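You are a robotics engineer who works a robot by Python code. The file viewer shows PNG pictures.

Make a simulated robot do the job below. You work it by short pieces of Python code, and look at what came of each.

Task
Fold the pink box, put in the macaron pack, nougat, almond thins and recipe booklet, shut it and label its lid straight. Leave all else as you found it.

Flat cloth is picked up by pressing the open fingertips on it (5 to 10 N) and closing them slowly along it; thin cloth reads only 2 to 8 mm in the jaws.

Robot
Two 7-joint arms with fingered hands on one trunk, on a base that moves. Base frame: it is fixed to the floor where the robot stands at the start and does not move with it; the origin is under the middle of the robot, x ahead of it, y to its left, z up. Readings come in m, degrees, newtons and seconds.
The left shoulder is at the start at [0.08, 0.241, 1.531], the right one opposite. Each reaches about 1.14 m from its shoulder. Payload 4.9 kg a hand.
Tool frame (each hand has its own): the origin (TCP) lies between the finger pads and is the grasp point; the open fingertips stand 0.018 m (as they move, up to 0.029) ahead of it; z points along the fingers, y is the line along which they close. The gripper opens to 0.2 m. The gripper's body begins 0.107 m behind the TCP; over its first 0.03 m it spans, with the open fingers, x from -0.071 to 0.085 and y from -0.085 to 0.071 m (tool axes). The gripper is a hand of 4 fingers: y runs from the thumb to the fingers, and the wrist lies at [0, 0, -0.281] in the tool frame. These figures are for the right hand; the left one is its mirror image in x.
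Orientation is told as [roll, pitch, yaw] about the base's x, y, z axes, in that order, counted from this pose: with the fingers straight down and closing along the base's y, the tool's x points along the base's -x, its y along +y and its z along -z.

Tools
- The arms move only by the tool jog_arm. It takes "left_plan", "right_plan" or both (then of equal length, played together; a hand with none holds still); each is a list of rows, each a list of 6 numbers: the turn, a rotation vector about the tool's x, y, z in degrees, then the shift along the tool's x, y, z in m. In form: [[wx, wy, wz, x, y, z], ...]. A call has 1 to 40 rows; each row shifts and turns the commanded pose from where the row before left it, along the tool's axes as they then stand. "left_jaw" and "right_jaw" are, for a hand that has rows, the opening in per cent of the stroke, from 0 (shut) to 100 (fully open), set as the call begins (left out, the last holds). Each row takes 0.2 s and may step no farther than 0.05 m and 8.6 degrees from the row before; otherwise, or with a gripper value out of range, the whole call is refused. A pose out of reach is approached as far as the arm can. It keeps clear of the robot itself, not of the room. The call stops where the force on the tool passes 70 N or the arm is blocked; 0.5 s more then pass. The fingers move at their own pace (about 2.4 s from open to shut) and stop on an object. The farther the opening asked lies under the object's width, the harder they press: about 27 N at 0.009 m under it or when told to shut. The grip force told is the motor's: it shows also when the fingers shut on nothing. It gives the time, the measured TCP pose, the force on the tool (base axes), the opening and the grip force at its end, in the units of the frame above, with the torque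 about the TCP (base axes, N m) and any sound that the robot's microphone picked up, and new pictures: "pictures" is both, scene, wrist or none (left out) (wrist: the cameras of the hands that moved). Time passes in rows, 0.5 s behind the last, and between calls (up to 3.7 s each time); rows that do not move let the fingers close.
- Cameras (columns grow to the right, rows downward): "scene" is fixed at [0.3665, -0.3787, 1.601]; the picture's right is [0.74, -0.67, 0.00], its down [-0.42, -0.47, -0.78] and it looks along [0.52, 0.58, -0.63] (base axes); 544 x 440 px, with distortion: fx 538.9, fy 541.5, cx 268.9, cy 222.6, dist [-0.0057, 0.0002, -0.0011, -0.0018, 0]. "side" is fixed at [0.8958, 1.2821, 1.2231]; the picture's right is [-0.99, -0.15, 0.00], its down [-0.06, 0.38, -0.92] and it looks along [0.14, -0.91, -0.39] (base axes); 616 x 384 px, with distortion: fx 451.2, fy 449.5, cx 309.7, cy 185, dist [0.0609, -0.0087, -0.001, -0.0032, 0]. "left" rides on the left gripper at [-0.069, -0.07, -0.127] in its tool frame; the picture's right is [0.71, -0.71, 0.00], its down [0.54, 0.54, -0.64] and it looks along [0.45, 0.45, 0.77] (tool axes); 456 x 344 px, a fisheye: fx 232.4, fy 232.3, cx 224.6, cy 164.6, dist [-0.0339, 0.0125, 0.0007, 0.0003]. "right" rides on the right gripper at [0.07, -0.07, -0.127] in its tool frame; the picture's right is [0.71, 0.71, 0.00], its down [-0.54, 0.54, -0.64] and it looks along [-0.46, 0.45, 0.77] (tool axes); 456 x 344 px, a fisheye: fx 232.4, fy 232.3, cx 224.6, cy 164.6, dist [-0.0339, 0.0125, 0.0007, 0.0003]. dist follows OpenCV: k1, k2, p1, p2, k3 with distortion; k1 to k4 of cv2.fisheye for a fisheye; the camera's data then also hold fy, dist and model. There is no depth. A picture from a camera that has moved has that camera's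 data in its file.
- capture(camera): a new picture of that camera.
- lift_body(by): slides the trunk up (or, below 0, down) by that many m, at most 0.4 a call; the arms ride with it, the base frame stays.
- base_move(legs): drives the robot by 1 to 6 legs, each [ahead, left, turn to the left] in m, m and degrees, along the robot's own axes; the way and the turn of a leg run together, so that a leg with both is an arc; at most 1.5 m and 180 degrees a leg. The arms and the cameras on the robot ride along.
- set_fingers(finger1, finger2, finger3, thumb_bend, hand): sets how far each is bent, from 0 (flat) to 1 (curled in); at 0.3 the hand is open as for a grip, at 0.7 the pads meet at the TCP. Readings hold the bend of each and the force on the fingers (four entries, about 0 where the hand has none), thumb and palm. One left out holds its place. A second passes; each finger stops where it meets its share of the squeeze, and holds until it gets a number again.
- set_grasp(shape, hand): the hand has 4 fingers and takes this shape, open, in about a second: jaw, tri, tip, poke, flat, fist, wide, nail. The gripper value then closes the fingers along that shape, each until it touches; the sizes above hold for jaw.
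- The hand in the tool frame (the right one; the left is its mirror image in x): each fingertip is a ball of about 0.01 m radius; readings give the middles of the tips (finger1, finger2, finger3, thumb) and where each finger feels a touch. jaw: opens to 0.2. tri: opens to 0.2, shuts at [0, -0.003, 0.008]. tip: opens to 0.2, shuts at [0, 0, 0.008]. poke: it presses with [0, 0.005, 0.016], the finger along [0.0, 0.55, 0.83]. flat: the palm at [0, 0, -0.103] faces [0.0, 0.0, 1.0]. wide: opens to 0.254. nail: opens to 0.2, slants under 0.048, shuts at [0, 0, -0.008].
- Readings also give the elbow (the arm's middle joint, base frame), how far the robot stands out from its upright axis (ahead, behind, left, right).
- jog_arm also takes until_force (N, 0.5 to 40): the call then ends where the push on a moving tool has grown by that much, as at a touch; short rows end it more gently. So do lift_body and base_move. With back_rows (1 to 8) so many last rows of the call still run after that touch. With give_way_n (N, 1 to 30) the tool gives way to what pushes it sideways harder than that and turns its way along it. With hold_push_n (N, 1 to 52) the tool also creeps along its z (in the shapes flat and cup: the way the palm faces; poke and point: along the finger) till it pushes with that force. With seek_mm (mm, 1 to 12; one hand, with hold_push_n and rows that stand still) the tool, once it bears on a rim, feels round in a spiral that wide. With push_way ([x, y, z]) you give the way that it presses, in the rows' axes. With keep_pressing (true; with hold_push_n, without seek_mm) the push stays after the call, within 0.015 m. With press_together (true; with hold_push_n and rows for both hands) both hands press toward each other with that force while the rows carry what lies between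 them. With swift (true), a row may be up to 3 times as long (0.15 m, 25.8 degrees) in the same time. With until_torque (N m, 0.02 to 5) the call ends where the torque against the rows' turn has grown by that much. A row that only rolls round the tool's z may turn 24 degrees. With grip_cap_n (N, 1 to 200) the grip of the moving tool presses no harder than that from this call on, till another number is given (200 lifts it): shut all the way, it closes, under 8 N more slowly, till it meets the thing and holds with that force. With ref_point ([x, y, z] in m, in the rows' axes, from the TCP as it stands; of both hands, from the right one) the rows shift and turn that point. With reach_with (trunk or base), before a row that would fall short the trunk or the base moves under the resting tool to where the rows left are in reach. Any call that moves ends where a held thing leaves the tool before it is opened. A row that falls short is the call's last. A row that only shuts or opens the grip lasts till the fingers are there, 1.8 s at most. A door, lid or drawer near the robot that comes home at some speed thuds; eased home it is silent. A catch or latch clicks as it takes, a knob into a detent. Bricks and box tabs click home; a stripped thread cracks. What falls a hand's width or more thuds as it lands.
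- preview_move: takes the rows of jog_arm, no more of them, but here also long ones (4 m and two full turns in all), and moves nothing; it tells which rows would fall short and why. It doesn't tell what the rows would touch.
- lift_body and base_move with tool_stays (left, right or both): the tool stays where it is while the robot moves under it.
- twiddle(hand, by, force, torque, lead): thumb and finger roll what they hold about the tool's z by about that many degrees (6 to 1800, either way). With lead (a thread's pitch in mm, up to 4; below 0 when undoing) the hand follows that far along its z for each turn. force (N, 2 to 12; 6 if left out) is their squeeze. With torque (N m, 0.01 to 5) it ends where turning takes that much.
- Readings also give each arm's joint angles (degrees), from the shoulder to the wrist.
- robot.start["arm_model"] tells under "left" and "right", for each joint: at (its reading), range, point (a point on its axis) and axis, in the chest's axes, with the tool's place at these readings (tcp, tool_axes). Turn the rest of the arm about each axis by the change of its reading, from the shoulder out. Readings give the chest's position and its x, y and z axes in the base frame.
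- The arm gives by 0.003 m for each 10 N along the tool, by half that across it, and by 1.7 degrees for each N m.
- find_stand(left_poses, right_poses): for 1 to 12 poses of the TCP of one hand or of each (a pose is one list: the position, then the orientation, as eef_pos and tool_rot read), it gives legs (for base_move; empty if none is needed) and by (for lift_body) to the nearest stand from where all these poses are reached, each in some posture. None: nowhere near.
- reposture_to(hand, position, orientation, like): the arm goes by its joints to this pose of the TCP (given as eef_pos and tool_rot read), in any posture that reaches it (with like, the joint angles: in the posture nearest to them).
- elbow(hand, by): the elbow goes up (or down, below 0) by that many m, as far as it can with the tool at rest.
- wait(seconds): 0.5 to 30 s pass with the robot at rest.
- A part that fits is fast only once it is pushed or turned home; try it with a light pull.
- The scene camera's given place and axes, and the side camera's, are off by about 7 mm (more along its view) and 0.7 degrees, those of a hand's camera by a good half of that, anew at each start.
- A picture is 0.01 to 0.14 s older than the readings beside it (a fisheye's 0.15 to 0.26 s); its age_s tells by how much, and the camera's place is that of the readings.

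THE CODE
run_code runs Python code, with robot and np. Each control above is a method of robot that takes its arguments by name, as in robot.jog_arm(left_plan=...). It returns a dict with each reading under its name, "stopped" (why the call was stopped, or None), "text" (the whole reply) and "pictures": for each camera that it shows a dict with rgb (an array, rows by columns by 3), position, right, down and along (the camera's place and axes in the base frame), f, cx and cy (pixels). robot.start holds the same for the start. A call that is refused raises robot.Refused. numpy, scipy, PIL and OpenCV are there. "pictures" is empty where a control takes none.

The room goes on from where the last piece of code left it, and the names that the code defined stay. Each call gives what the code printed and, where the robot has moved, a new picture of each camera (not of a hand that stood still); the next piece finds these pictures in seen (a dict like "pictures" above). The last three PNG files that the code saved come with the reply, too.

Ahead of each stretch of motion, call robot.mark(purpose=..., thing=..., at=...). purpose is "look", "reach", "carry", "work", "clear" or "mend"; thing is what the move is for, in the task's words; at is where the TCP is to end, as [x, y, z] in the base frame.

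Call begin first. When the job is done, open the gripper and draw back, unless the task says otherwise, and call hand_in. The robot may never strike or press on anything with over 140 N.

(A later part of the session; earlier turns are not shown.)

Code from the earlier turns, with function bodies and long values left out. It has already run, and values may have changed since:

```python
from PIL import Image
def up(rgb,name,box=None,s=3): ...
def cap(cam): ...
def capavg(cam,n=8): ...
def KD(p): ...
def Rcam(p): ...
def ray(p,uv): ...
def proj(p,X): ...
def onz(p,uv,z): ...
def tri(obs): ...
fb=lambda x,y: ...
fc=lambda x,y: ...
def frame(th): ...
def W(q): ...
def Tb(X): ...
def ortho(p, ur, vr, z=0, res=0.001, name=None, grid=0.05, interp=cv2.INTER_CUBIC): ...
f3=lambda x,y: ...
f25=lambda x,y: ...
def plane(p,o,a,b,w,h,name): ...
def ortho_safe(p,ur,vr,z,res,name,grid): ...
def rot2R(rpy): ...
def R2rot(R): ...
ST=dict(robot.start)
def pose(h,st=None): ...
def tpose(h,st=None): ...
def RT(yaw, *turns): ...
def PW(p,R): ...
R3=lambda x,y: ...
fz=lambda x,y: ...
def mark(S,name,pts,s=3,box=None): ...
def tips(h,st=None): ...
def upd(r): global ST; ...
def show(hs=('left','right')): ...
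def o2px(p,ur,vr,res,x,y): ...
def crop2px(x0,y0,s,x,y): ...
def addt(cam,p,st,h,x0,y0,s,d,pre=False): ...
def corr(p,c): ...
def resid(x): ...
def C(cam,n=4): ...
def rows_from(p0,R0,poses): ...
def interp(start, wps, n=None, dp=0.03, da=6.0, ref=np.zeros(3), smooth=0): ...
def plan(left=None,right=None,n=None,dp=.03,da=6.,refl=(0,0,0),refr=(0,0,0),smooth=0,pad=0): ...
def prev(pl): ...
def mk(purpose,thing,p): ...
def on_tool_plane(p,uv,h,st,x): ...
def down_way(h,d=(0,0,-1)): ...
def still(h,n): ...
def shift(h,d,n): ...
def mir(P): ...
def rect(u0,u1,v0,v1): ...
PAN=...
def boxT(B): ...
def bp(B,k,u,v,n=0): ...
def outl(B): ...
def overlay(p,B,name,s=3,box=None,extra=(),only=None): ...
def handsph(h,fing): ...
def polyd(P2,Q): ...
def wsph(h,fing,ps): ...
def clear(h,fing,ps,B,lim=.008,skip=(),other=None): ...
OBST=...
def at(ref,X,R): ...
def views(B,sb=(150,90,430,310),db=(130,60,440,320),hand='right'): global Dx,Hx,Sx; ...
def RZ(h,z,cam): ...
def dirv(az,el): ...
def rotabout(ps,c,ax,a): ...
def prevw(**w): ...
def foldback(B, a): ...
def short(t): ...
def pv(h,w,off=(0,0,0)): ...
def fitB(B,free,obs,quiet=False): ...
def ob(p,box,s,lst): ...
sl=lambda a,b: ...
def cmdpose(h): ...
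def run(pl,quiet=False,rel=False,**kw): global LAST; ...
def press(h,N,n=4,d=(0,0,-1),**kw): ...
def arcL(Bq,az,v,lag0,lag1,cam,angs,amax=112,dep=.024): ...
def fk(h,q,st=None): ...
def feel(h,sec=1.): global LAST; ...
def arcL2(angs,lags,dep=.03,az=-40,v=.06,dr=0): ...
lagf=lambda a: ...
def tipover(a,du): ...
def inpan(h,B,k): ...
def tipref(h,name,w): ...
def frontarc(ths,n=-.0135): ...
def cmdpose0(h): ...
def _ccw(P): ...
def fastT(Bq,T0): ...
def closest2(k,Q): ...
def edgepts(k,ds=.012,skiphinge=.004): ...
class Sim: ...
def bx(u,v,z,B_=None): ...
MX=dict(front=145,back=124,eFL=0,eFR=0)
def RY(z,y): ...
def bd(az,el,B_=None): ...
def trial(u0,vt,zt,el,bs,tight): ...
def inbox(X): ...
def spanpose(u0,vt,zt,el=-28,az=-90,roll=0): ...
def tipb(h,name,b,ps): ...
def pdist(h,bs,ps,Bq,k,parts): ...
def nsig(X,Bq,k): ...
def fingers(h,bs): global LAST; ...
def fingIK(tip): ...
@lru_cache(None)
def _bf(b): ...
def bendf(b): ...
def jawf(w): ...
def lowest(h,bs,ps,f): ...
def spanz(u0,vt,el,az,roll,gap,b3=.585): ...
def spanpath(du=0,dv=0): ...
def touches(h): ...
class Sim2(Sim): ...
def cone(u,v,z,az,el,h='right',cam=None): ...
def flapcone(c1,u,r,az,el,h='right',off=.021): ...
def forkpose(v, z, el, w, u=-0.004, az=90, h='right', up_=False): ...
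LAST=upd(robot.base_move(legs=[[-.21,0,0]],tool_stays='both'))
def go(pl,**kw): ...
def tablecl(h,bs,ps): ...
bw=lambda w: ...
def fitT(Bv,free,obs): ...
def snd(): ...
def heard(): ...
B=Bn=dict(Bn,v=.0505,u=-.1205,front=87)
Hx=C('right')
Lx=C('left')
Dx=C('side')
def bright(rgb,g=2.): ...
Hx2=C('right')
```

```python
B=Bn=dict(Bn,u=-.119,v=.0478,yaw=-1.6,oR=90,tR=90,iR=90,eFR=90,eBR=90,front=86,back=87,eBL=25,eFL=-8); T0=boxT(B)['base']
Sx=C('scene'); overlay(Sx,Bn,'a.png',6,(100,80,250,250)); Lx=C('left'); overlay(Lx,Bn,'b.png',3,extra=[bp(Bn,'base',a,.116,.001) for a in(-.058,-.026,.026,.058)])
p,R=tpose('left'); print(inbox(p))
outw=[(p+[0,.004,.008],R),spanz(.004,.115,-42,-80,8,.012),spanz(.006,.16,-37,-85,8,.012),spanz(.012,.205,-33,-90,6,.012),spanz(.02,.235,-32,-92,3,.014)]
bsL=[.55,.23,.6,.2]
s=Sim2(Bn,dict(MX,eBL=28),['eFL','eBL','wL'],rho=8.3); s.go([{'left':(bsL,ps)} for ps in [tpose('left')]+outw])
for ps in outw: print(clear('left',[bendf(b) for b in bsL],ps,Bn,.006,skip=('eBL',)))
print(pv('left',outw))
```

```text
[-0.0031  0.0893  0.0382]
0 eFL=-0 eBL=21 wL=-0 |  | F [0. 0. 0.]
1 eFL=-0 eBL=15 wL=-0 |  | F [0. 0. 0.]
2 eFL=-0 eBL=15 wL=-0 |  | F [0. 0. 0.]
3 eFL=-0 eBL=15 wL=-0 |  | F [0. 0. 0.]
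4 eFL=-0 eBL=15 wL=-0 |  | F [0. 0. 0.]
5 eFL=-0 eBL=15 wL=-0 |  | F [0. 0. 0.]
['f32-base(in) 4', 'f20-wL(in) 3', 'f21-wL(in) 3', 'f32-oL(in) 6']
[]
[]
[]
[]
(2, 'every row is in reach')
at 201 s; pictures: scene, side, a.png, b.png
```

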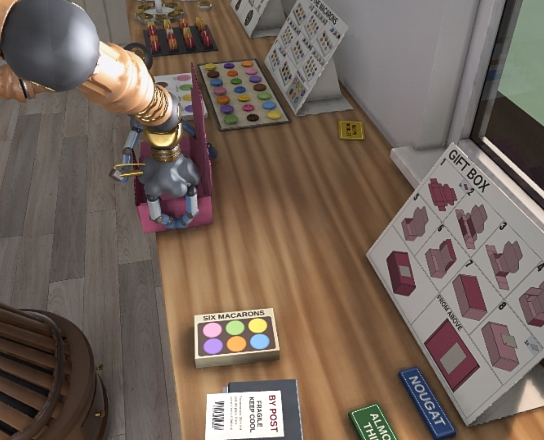

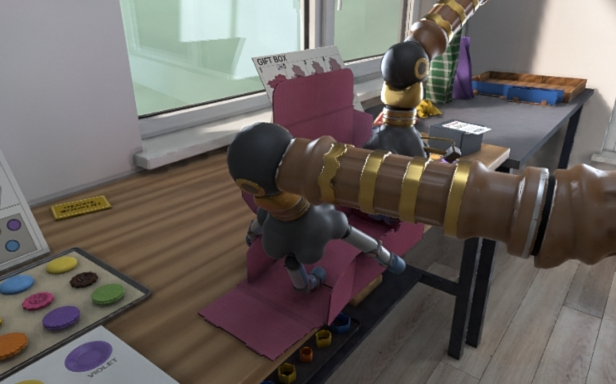

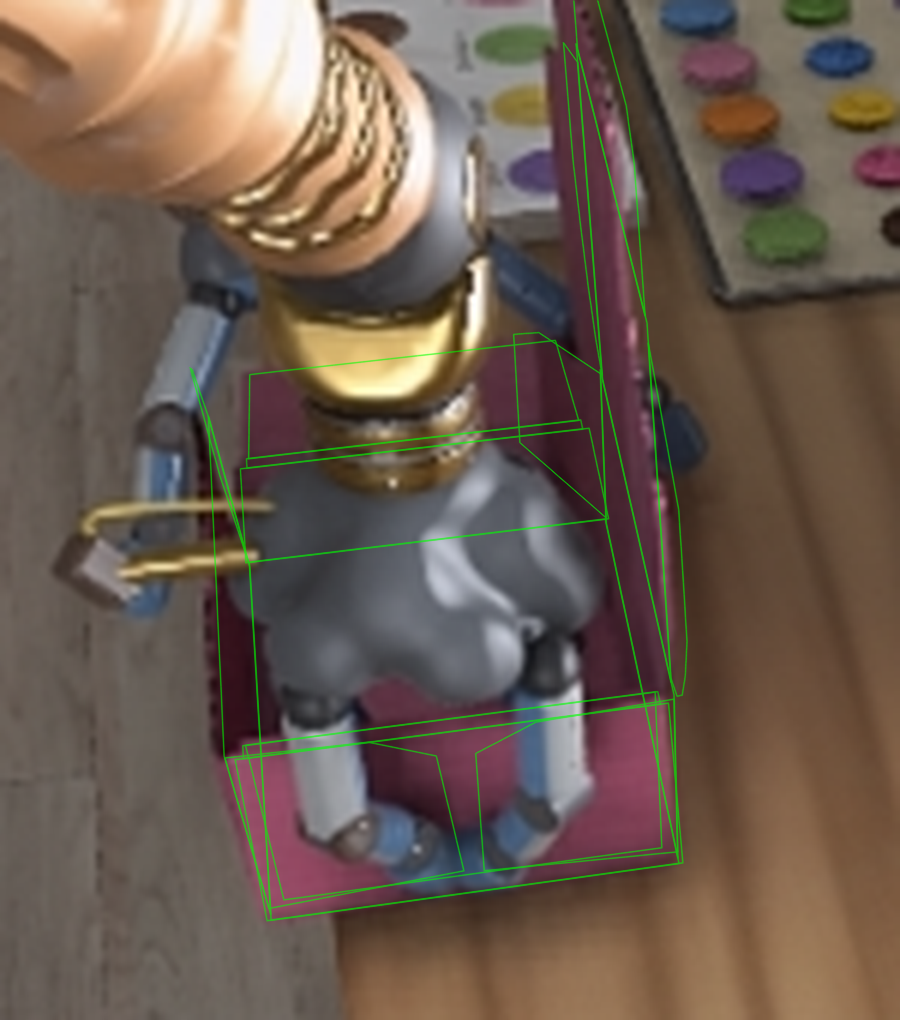

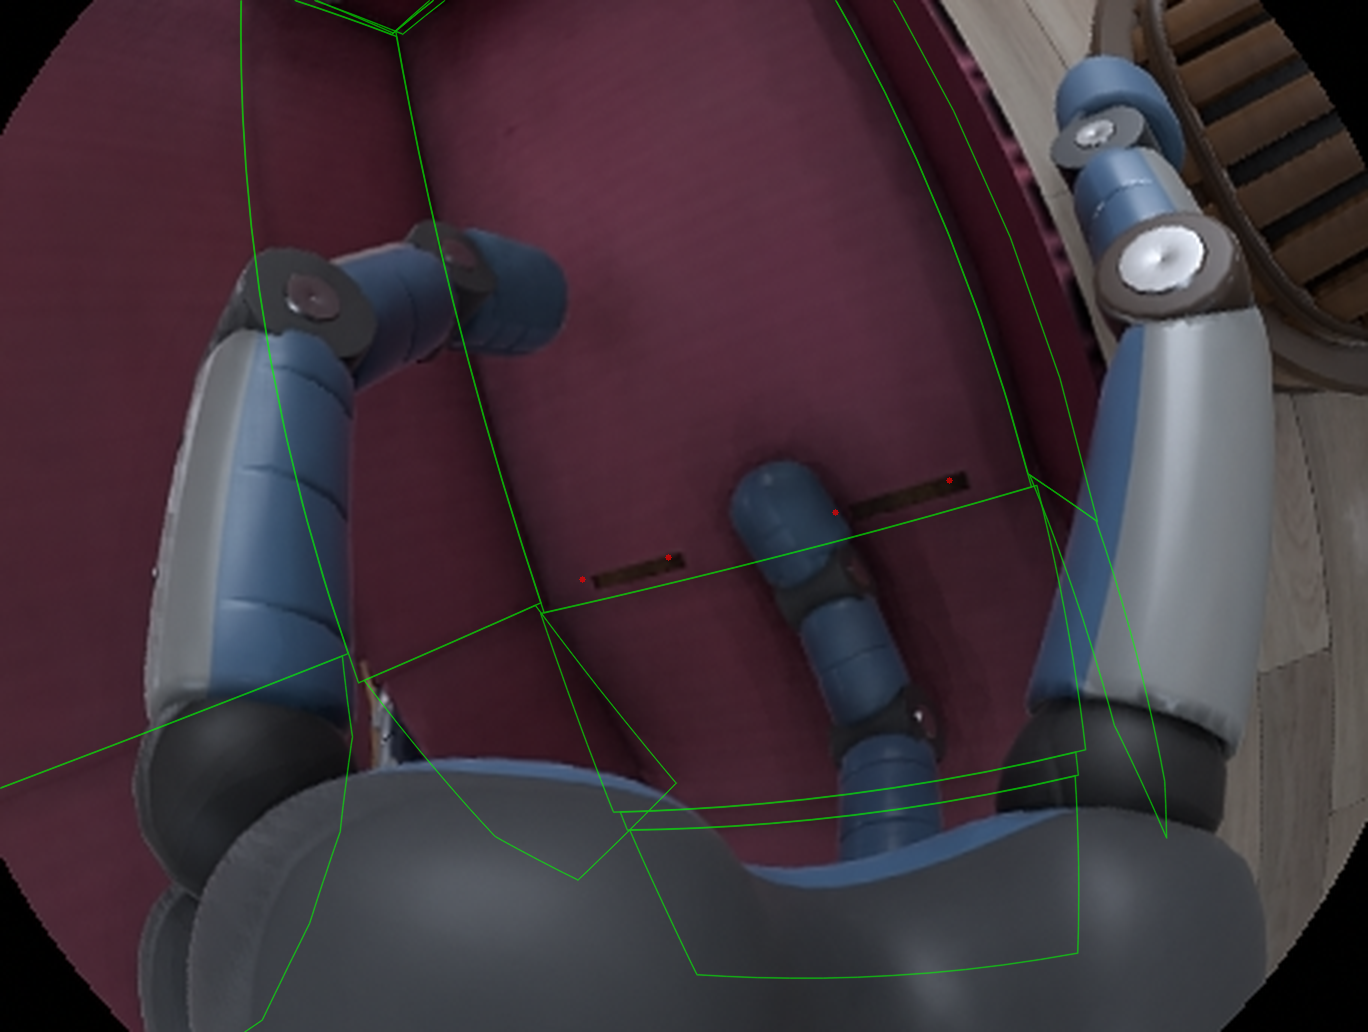

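```python
import inspect
Sx,Dx,Lx,Rx=C('scene'),C('side'),C('left'),C('right')
overlay(Sx,B,'a.png',2.5);overlay(Dx,B,'b.png',2.5)
Image.fromarray(np.hstack([Lx['rgb'],Rx['rgb']])).resize((1824,688),Image.LANCZOS).save('c.png')
for p,R in outw: print(inbox(p).round(3), R[:,2].round(2), R[:,0].round(2))
print(tpose('left'),tpose('right'))
print(ST['left_joint angles'],ST['right_joint angles'])
print(PAN)
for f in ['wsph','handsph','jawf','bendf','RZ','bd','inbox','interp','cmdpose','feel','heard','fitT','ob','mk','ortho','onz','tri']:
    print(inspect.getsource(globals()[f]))
print(OBST)
```

```text
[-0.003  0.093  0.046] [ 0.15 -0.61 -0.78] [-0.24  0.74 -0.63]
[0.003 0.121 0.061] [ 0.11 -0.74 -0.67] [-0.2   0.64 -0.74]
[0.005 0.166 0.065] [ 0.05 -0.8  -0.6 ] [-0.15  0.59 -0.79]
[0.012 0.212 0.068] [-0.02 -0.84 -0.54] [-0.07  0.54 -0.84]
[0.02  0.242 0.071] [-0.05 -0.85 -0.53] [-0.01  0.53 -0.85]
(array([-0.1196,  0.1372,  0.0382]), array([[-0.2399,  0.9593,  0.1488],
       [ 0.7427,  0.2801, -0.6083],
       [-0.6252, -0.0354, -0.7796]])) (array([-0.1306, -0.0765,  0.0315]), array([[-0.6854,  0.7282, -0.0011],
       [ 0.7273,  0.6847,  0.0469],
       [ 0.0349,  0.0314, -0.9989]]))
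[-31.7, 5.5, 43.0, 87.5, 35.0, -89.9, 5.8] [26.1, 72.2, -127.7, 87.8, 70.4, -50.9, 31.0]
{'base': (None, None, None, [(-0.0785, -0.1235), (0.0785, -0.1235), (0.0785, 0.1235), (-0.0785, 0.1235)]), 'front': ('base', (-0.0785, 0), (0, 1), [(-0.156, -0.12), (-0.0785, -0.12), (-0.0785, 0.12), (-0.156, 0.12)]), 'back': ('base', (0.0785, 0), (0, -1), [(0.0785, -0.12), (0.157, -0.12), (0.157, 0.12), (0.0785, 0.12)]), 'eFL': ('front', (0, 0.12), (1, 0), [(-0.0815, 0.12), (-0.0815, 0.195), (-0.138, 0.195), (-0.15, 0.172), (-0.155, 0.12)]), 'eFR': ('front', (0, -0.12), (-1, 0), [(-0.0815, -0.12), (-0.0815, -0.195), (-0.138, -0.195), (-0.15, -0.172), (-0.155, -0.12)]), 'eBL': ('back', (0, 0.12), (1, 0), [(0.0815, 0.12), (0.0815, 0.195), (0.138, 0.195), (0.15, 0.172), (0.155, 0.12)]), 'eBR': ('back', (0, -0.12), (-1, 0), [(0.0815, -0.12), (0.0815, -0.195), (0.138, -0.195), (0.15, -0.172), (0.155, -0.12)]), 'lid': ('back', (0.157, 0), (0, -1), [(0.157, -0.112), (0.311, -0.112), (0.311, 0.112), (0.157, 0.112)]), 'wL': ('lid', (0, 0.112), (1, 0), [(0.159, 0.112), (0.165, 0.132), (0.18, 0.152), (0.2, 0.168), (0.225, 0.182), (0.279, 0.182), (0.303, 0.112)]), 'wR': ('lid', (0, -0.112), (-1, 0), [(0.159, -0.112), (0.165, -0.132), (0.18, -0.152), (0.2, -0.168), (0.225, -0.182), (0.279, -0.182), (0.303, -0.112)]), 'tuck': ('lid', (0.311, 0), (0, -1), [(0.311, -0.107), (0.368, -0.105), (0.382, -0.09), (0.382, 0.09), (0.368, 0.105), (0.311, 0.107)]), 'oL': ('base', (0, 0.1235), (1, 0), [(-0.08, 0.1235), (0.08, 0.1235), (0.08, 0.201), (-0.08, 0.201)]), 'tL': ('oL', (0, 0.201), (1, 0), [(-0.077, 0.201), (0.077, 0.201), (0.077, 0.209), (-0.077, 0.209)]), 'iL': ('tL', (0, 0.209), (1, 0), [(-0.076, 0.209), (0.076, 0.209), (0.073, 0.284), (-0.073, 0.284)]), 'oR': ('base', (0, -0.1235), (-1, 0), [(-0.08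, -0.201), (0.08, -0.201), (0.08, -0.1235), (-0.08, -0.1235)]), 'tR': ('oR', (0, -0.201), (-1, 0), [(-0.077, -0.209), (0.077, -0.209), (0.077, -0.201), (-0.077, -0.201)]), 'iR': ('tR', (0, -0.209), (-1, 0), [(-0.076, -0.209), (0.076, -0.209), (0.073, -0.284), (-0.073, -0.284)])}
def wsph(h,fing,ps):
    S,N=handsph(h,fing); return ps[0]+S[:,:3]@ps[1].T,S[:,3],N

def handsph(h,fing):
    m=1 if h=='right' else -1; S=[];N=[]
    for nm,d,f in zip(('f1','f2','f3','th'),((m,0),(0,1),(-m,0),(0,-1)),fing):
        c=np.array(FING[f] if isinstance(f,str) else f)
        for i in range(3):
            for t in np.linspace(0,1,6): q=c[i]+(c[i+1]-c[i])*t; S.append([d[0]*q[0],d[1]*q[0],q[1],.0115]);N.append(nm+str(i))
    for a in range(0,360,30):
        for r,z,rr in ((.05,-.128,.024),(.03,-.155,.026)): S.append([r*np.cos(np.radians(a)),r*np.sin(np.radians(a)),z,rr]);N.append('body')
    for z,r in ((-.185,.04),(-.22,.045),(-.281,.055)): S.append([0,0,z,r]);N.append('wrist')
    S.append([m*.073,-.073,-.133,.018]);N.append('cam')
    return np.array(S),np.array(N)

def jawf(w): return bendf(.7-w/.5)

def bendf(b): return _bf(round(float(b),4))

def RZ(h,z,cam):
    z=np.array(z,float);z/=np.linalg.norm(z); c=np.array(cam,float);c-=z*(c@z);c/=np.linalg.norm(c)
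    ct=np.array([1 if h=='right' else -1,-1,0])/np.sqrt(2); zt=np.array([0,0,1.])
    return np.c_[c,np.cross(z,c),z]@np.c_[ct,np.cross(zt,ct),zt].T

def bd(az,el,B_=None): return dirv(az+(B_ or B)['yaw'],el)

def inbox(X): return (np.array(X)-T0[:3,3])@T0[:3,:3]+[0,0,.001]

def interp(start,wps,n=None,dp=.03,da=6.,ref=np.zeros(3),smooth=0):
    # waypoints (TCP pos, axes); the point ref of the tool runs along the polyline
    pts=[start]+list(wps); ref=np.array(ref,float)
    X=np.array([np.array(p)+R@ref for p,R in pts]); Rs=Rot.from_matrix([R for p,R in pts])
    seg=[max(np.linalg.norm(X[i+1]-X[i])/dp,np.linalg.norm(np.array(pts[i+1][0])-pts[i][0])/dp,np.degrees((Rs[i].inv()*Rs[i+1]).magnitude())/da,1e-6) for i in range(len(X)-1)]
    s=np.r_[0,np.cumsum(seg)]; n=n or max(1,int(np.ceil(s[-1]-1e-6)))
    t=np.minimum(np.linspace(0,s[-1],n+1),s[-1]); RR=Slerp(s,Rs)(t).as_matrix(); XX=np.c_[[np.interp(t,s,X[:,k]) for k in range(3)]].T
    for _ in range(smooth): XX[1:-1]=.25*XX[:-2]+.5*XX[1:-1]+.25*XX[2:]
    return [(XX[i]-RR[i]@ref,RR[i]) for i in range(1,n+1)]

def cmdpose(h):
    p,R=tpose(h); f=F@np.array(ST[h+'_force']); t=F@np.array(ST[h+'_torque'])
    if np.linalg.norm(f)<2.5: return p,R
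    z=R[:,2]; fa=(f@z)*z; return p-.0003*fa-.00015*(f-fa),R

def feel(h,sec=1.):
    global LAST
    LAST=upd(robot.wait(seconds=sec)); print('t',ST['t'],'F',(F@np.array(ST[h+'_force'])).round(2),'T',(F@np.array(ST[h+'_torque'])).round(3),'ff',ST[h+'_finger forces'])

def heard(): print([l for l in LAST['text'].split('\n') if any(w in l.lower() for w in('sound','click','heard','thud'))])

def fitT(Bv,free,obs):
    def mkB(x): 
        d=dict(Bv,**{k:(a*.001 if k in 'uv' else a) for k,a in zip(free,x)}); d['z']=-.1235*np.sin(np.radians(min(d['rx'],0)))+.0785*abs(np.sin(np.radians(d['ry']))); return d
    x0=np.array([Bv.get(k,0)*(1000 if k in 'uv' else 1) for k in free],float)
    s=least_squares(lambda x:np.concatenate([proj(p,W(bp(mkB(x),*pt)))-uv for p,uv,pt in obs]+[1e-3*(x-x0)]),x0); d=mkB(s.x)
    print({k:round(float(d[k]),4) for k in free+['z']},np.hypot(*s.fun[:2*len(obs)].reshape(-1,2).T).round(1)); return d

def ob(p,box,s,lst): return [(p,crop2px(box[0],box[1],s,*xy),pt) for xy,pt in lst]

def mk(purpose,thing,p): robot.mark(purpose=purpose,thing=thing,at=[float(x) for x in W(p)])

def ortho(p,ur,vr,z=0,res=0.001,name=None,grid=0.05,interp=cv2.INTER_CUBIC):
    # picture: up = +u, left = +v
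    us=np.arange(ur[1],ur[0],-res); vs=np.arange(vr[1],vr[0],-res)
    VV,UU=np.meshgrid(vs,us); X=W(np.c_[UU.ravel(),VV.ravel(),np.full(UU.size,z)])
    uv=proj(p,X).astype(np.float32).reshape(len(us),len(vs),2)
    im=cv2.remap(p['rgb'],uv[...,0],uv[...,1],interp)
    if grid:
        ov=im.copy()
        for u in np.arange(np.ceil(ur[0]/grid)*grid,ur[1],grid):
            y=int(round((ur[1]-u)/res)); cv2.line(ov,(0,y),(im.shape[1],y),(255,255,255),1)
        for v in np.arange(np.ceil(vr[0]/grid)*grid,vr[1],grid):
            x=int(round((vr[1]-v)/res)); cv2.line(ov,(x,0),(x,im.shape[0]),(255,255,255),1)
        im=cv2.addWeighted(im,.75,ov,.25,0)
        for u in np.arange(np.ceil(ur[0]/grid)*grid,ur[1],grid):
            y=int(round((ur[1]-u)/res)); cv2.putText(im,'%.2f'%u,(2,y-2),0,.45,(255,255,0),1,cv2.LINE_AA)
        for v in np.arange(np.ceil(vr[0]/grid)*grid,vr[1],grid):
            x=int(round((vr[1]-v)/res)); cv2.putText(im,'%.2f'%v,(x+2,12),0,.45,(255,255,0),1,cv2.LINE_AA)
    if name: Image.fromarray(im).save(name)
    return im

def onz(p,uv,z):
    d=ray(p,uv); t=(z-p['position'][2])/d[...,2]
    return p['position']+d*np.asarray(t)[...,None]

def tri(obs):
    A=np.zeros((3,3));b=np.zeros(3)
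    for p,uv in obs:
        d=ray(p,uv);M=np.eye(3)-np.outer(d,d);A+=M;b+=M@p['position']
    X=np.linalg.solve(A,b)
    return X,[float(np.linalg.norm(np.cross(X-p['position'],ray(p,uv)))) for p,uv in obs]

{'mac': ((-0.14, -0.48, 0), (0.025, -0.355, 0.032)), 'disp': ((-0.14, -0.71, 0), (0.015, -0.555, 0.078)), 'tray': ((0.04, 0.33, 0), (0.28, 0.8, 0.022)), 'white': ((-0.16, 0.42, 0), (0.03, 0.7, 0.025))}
at 201 s; pictures: a.png, b.png, c.png
```

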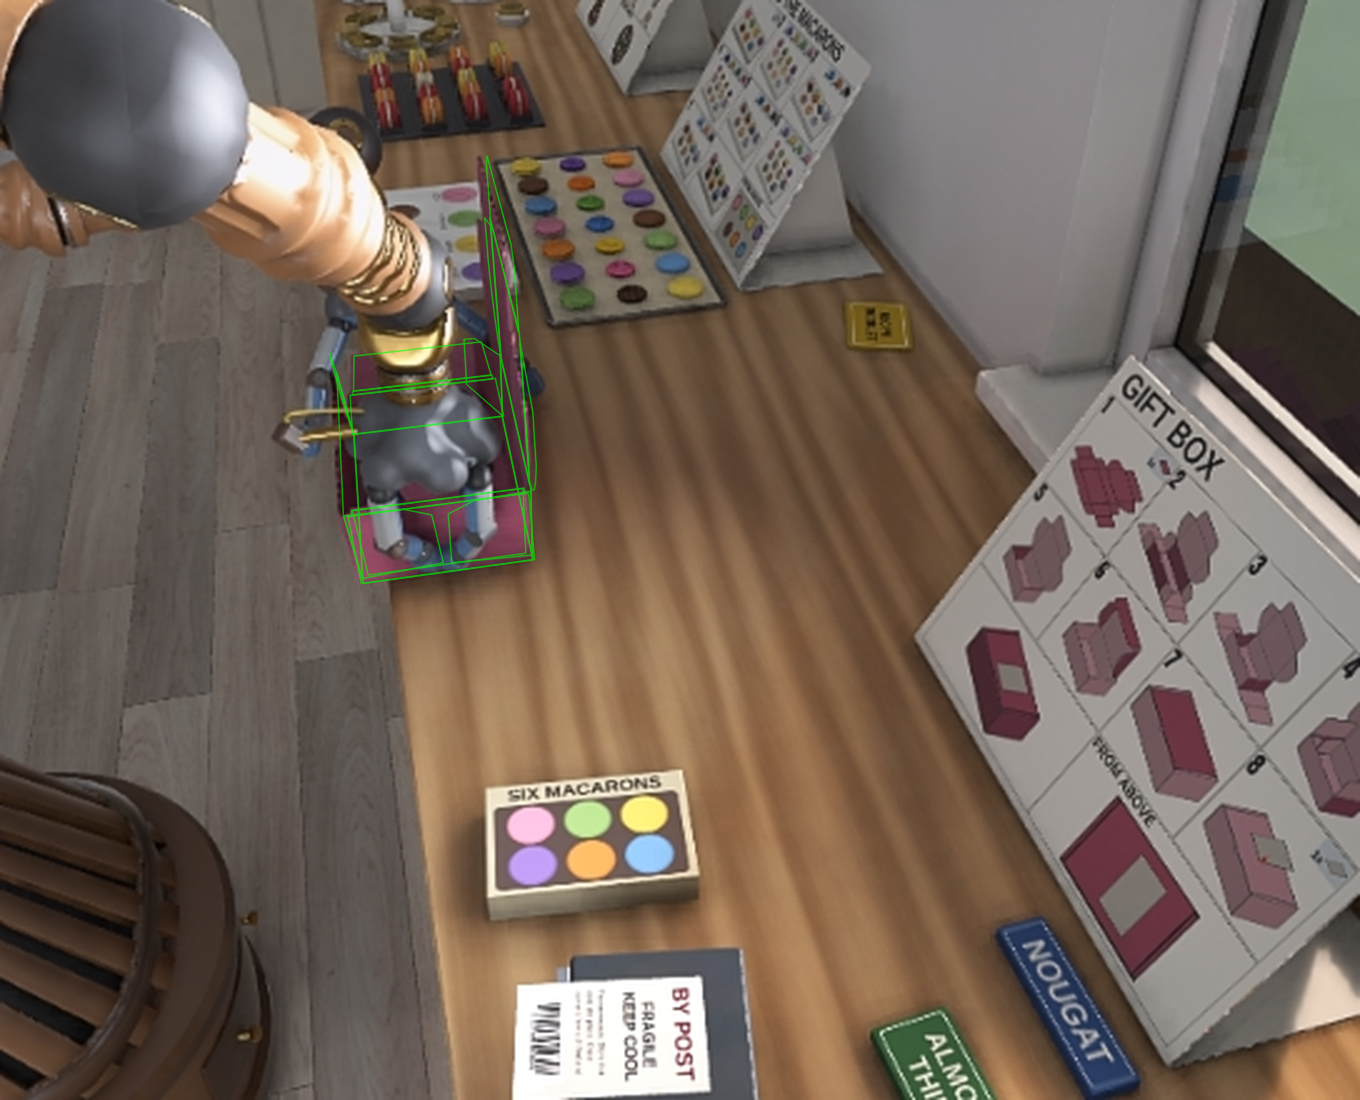

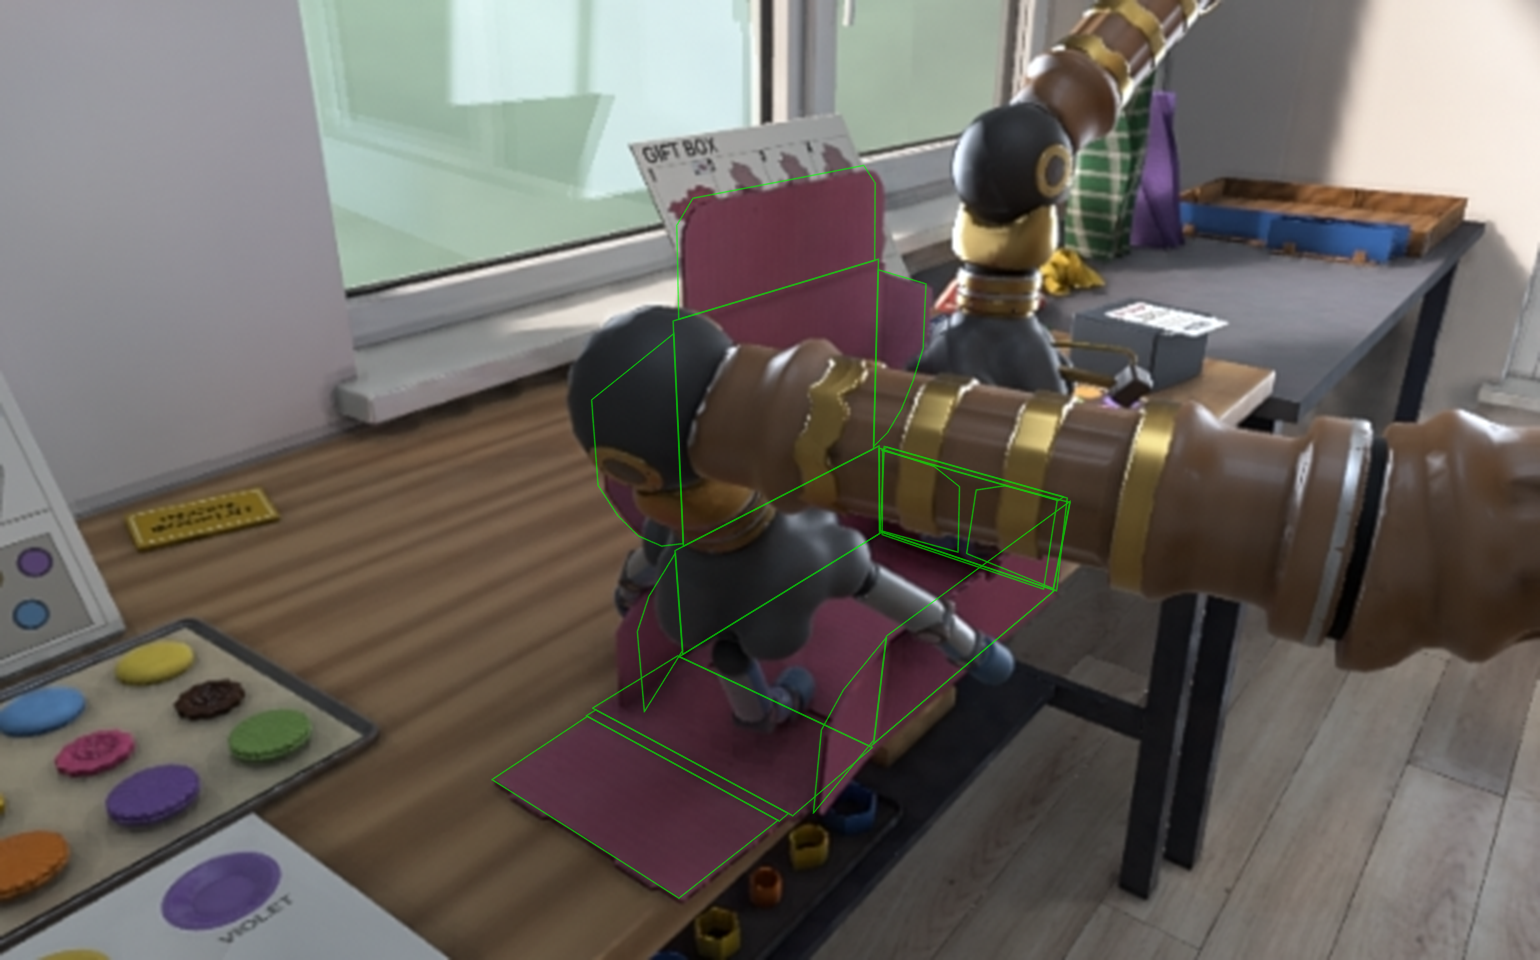

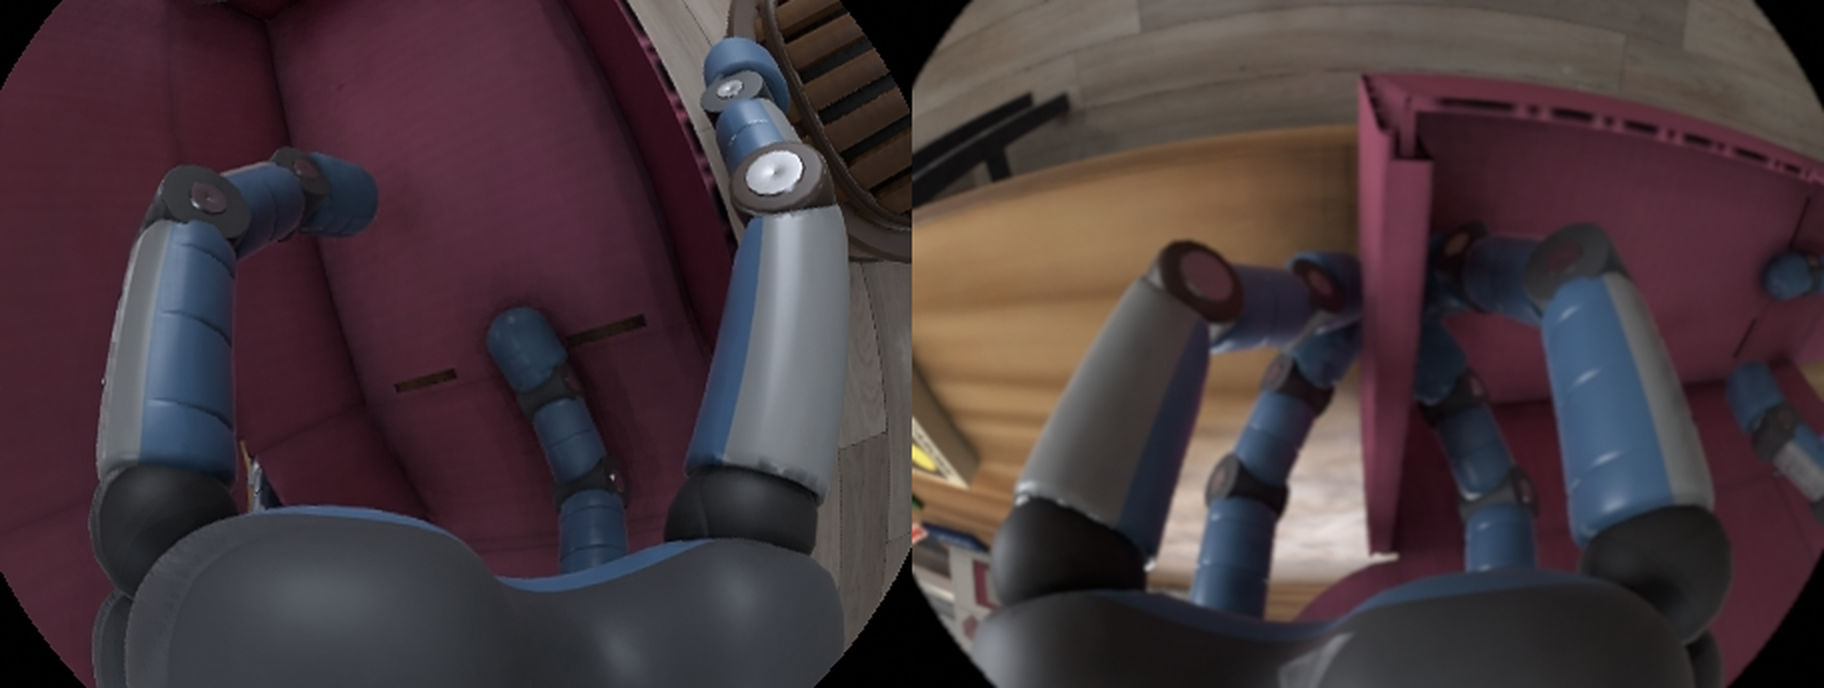

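```python
mk('clear','pink box',outw[-1][0])
go(plan(left=outw,dp=.025,da=6),rel=True); heard()
print(ST['right_force'],tpose('right'))
Sx,Dx,Lx=C('scene'),C('side'),C('left')
overlay(Sx,B,'a.png',5,(90,40,280,260));overlay(Dx,B,'b.png',4,(160,50,460,384));overlay(Lx,B,'c.png',3)
```

```text
>> ['stopped in row 3 (left hand): the held thing left the tool; the commanded pose is now the measured one']
t 202.3 left p [-0.1164  0.158   0.0477] err [ -24.4 -131.   -22.9] 20.8 F [-0.3 -0.5  0.1] w 0.1126 ff [0.0, 0.1, 0.3, 0.1, 0.0, 0.1] q [-27.1, 8.5, 45.4, 84.0, 38.1, -95.5, -0.5]
[]
[-5.5, -4.2, 28.3] (array([-0.1311, -0.077 ,  0.0296]), array([[-0.6879,  0.7258,  0.0001],
       [ 0.7249,  0.687 ,  0.0506],
       [ 0.0366,  0.0349, -0.9987]]))
at 202 s; pictures: scene, left, side, a.png, b.png, c.png
```

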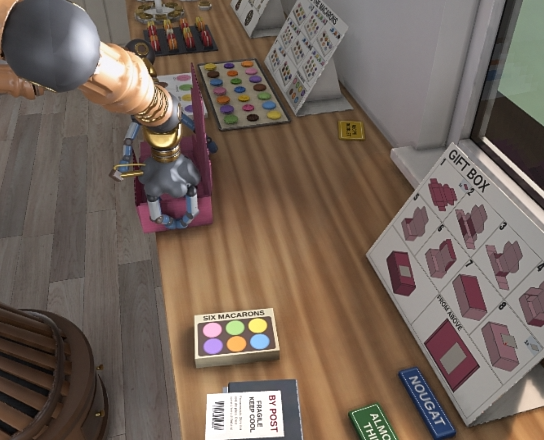

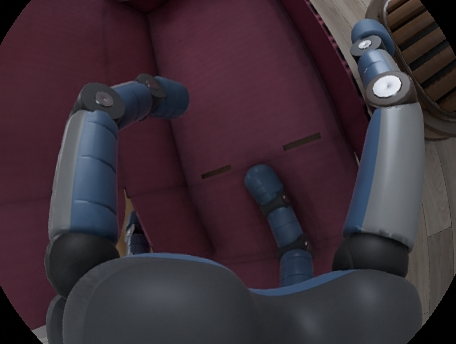

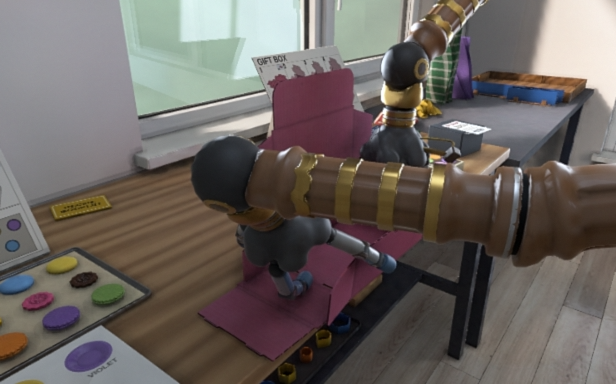

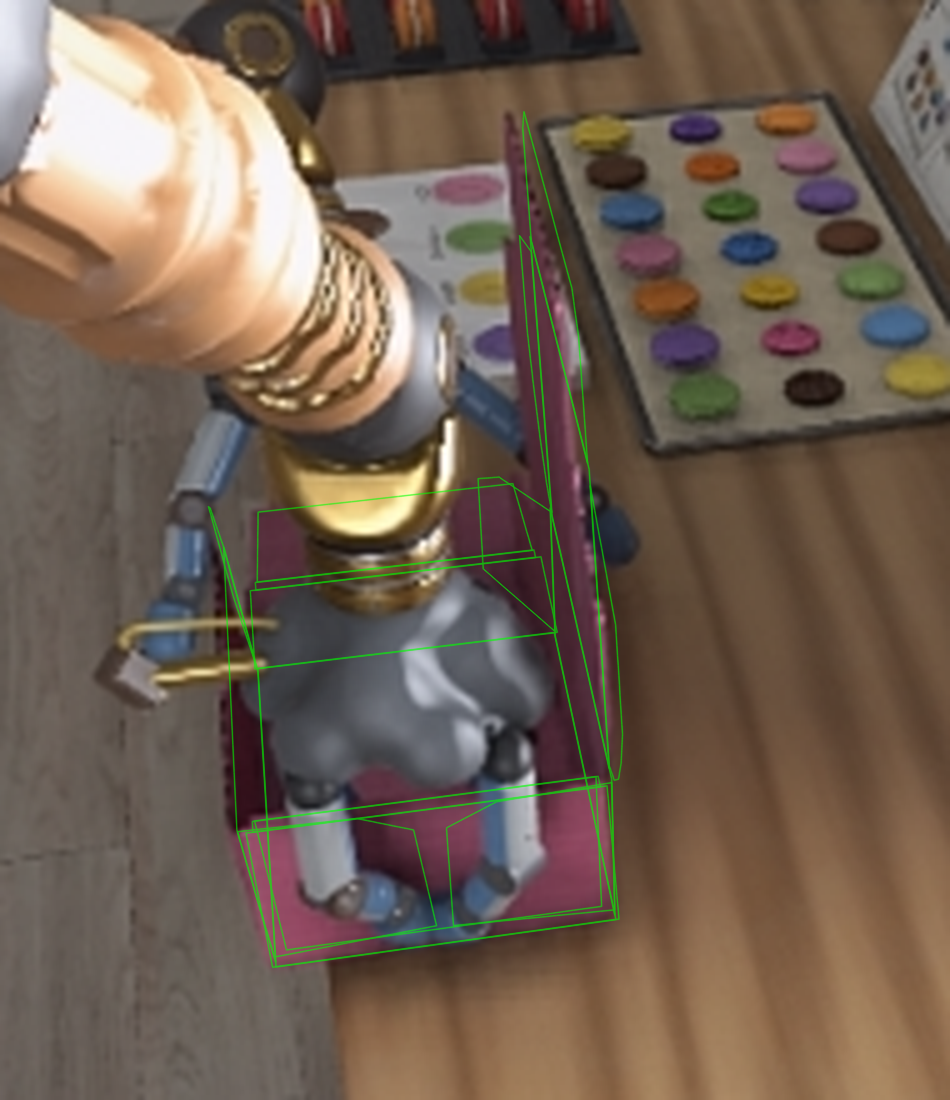

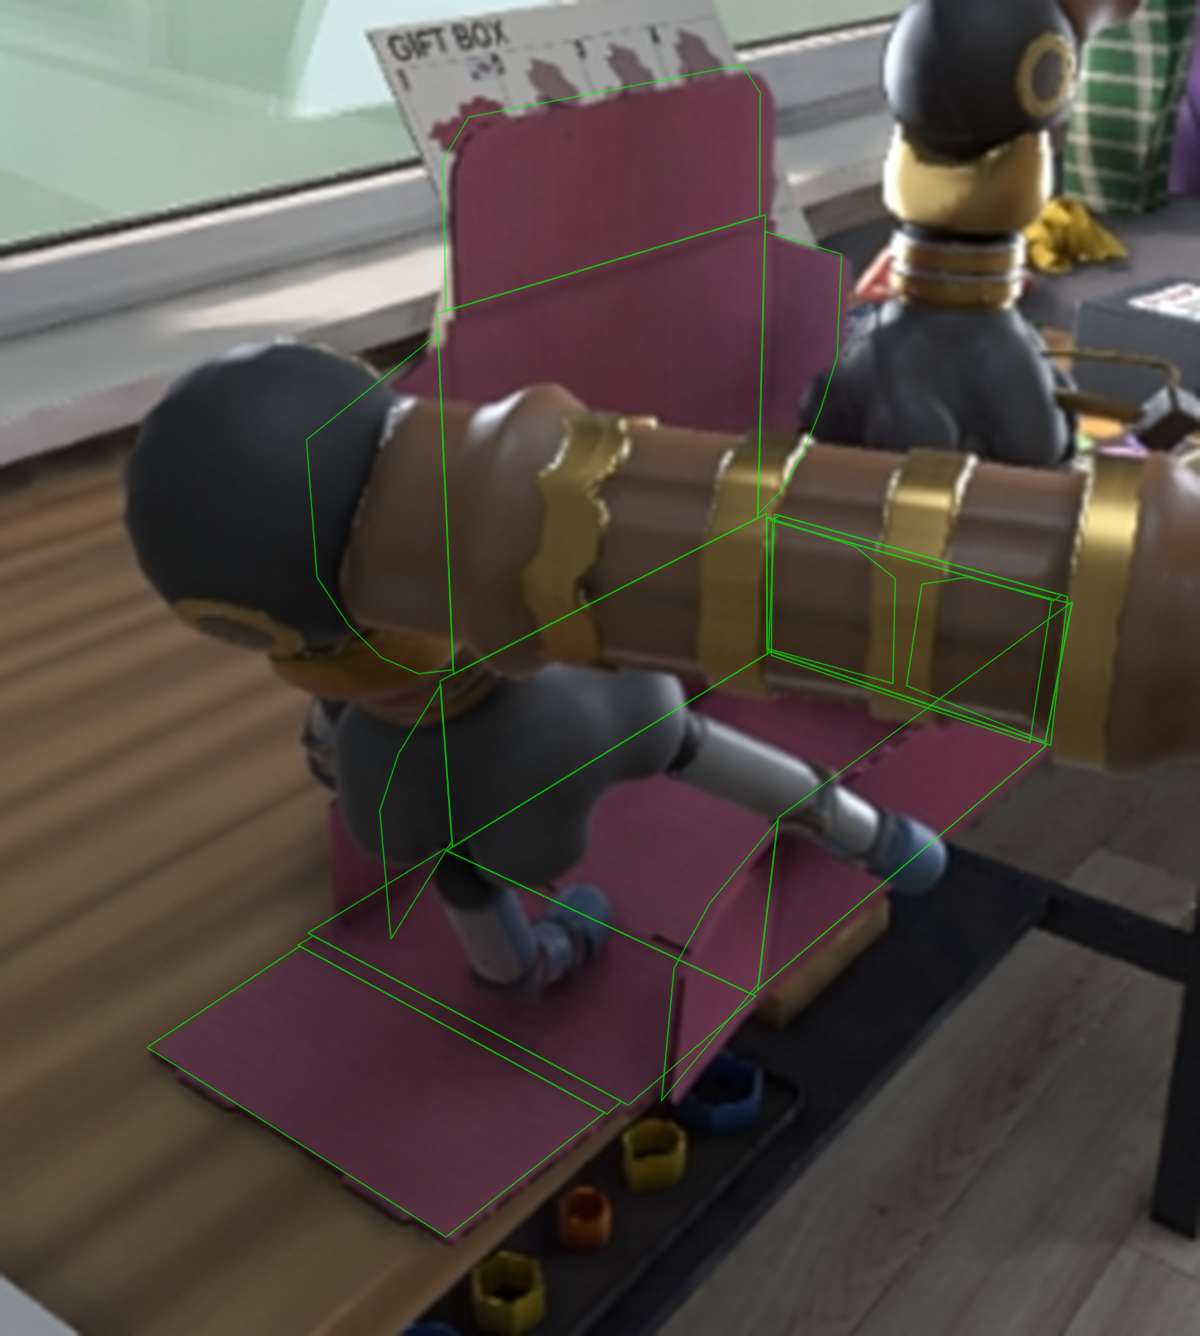

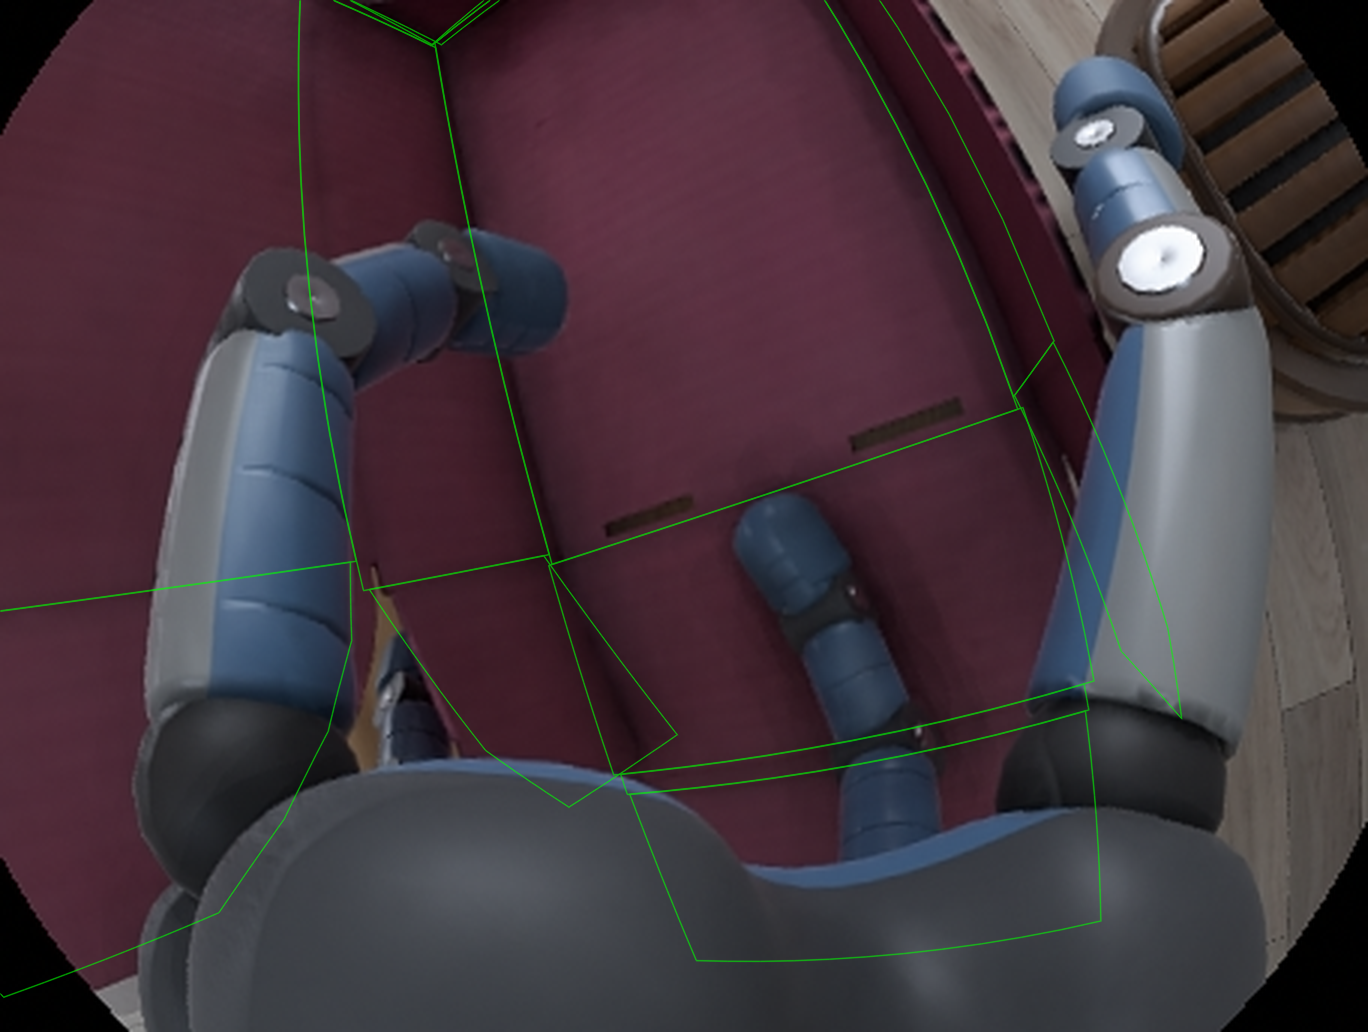

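```python
B.update(eBL=6,front=84,back=88,lid=3,u=-.1205); T0=boxT(B)['base']
fb_=[bendf(b) for b in ST['left_bend']]
pl=plan(left=outw[1:],dp=.03,da=6)
for ps in pl['left']: print(inbox(ps[0]).round(3),clear('left',fb_,ps,B,.004))
go(pl,rel=True); heard()
print(ST['right_force'],tpose('right'))
Sx,Dx,Lx=C('scene'),C('side'),C('left')
overlay(Sx,B,'a.png',5,(90,40,280,260));overlay(Dx,B,'b.png',4,(160,50,460,384));overlay(Lx,B,'c.png',3)
```

```text
[0.005 0.13  0.062] ['th1-front(out) -0', 'th2-front(out) -1', 'th1-eFL(out) -0', 'th2-eFL(out) -0']
[0.006 0.158 0.064] ['th1-eFL(out) -0', 'th2-eFL(out) -4']
[0.01  0.186 0.066] ['th2-eFL(out) -9']
[0.014 0.214 0.068] ['th2-eFL(in) 3']
[0.022 0.242 0.071] []
t 203.9 left p [-0.0923  0.2894  0.0697] err [-0.3  0.5 -0.9] 0.5 F [-0.7 -0.4  0.4] w 0.1054 ff [0.0, 0.1, 0.0, 0.0, 0.0, 0.0] q [5.8, 29.9, 40.9, 51.9, 24.8, -114.5, -34.4]
[]
[-5.6, -4.8, 29.9] (array([-0.131 , -0.0769,  0.0291]), array([[-0.6866,  0.727 , -0.0011],
       [ 0.7261,  0.6858,  0.0494],
       [ 0.0366,  0.0331, -0.9988]]))
at 204 s; pictures: scene, left, side, a.png, b.png, c.png
```

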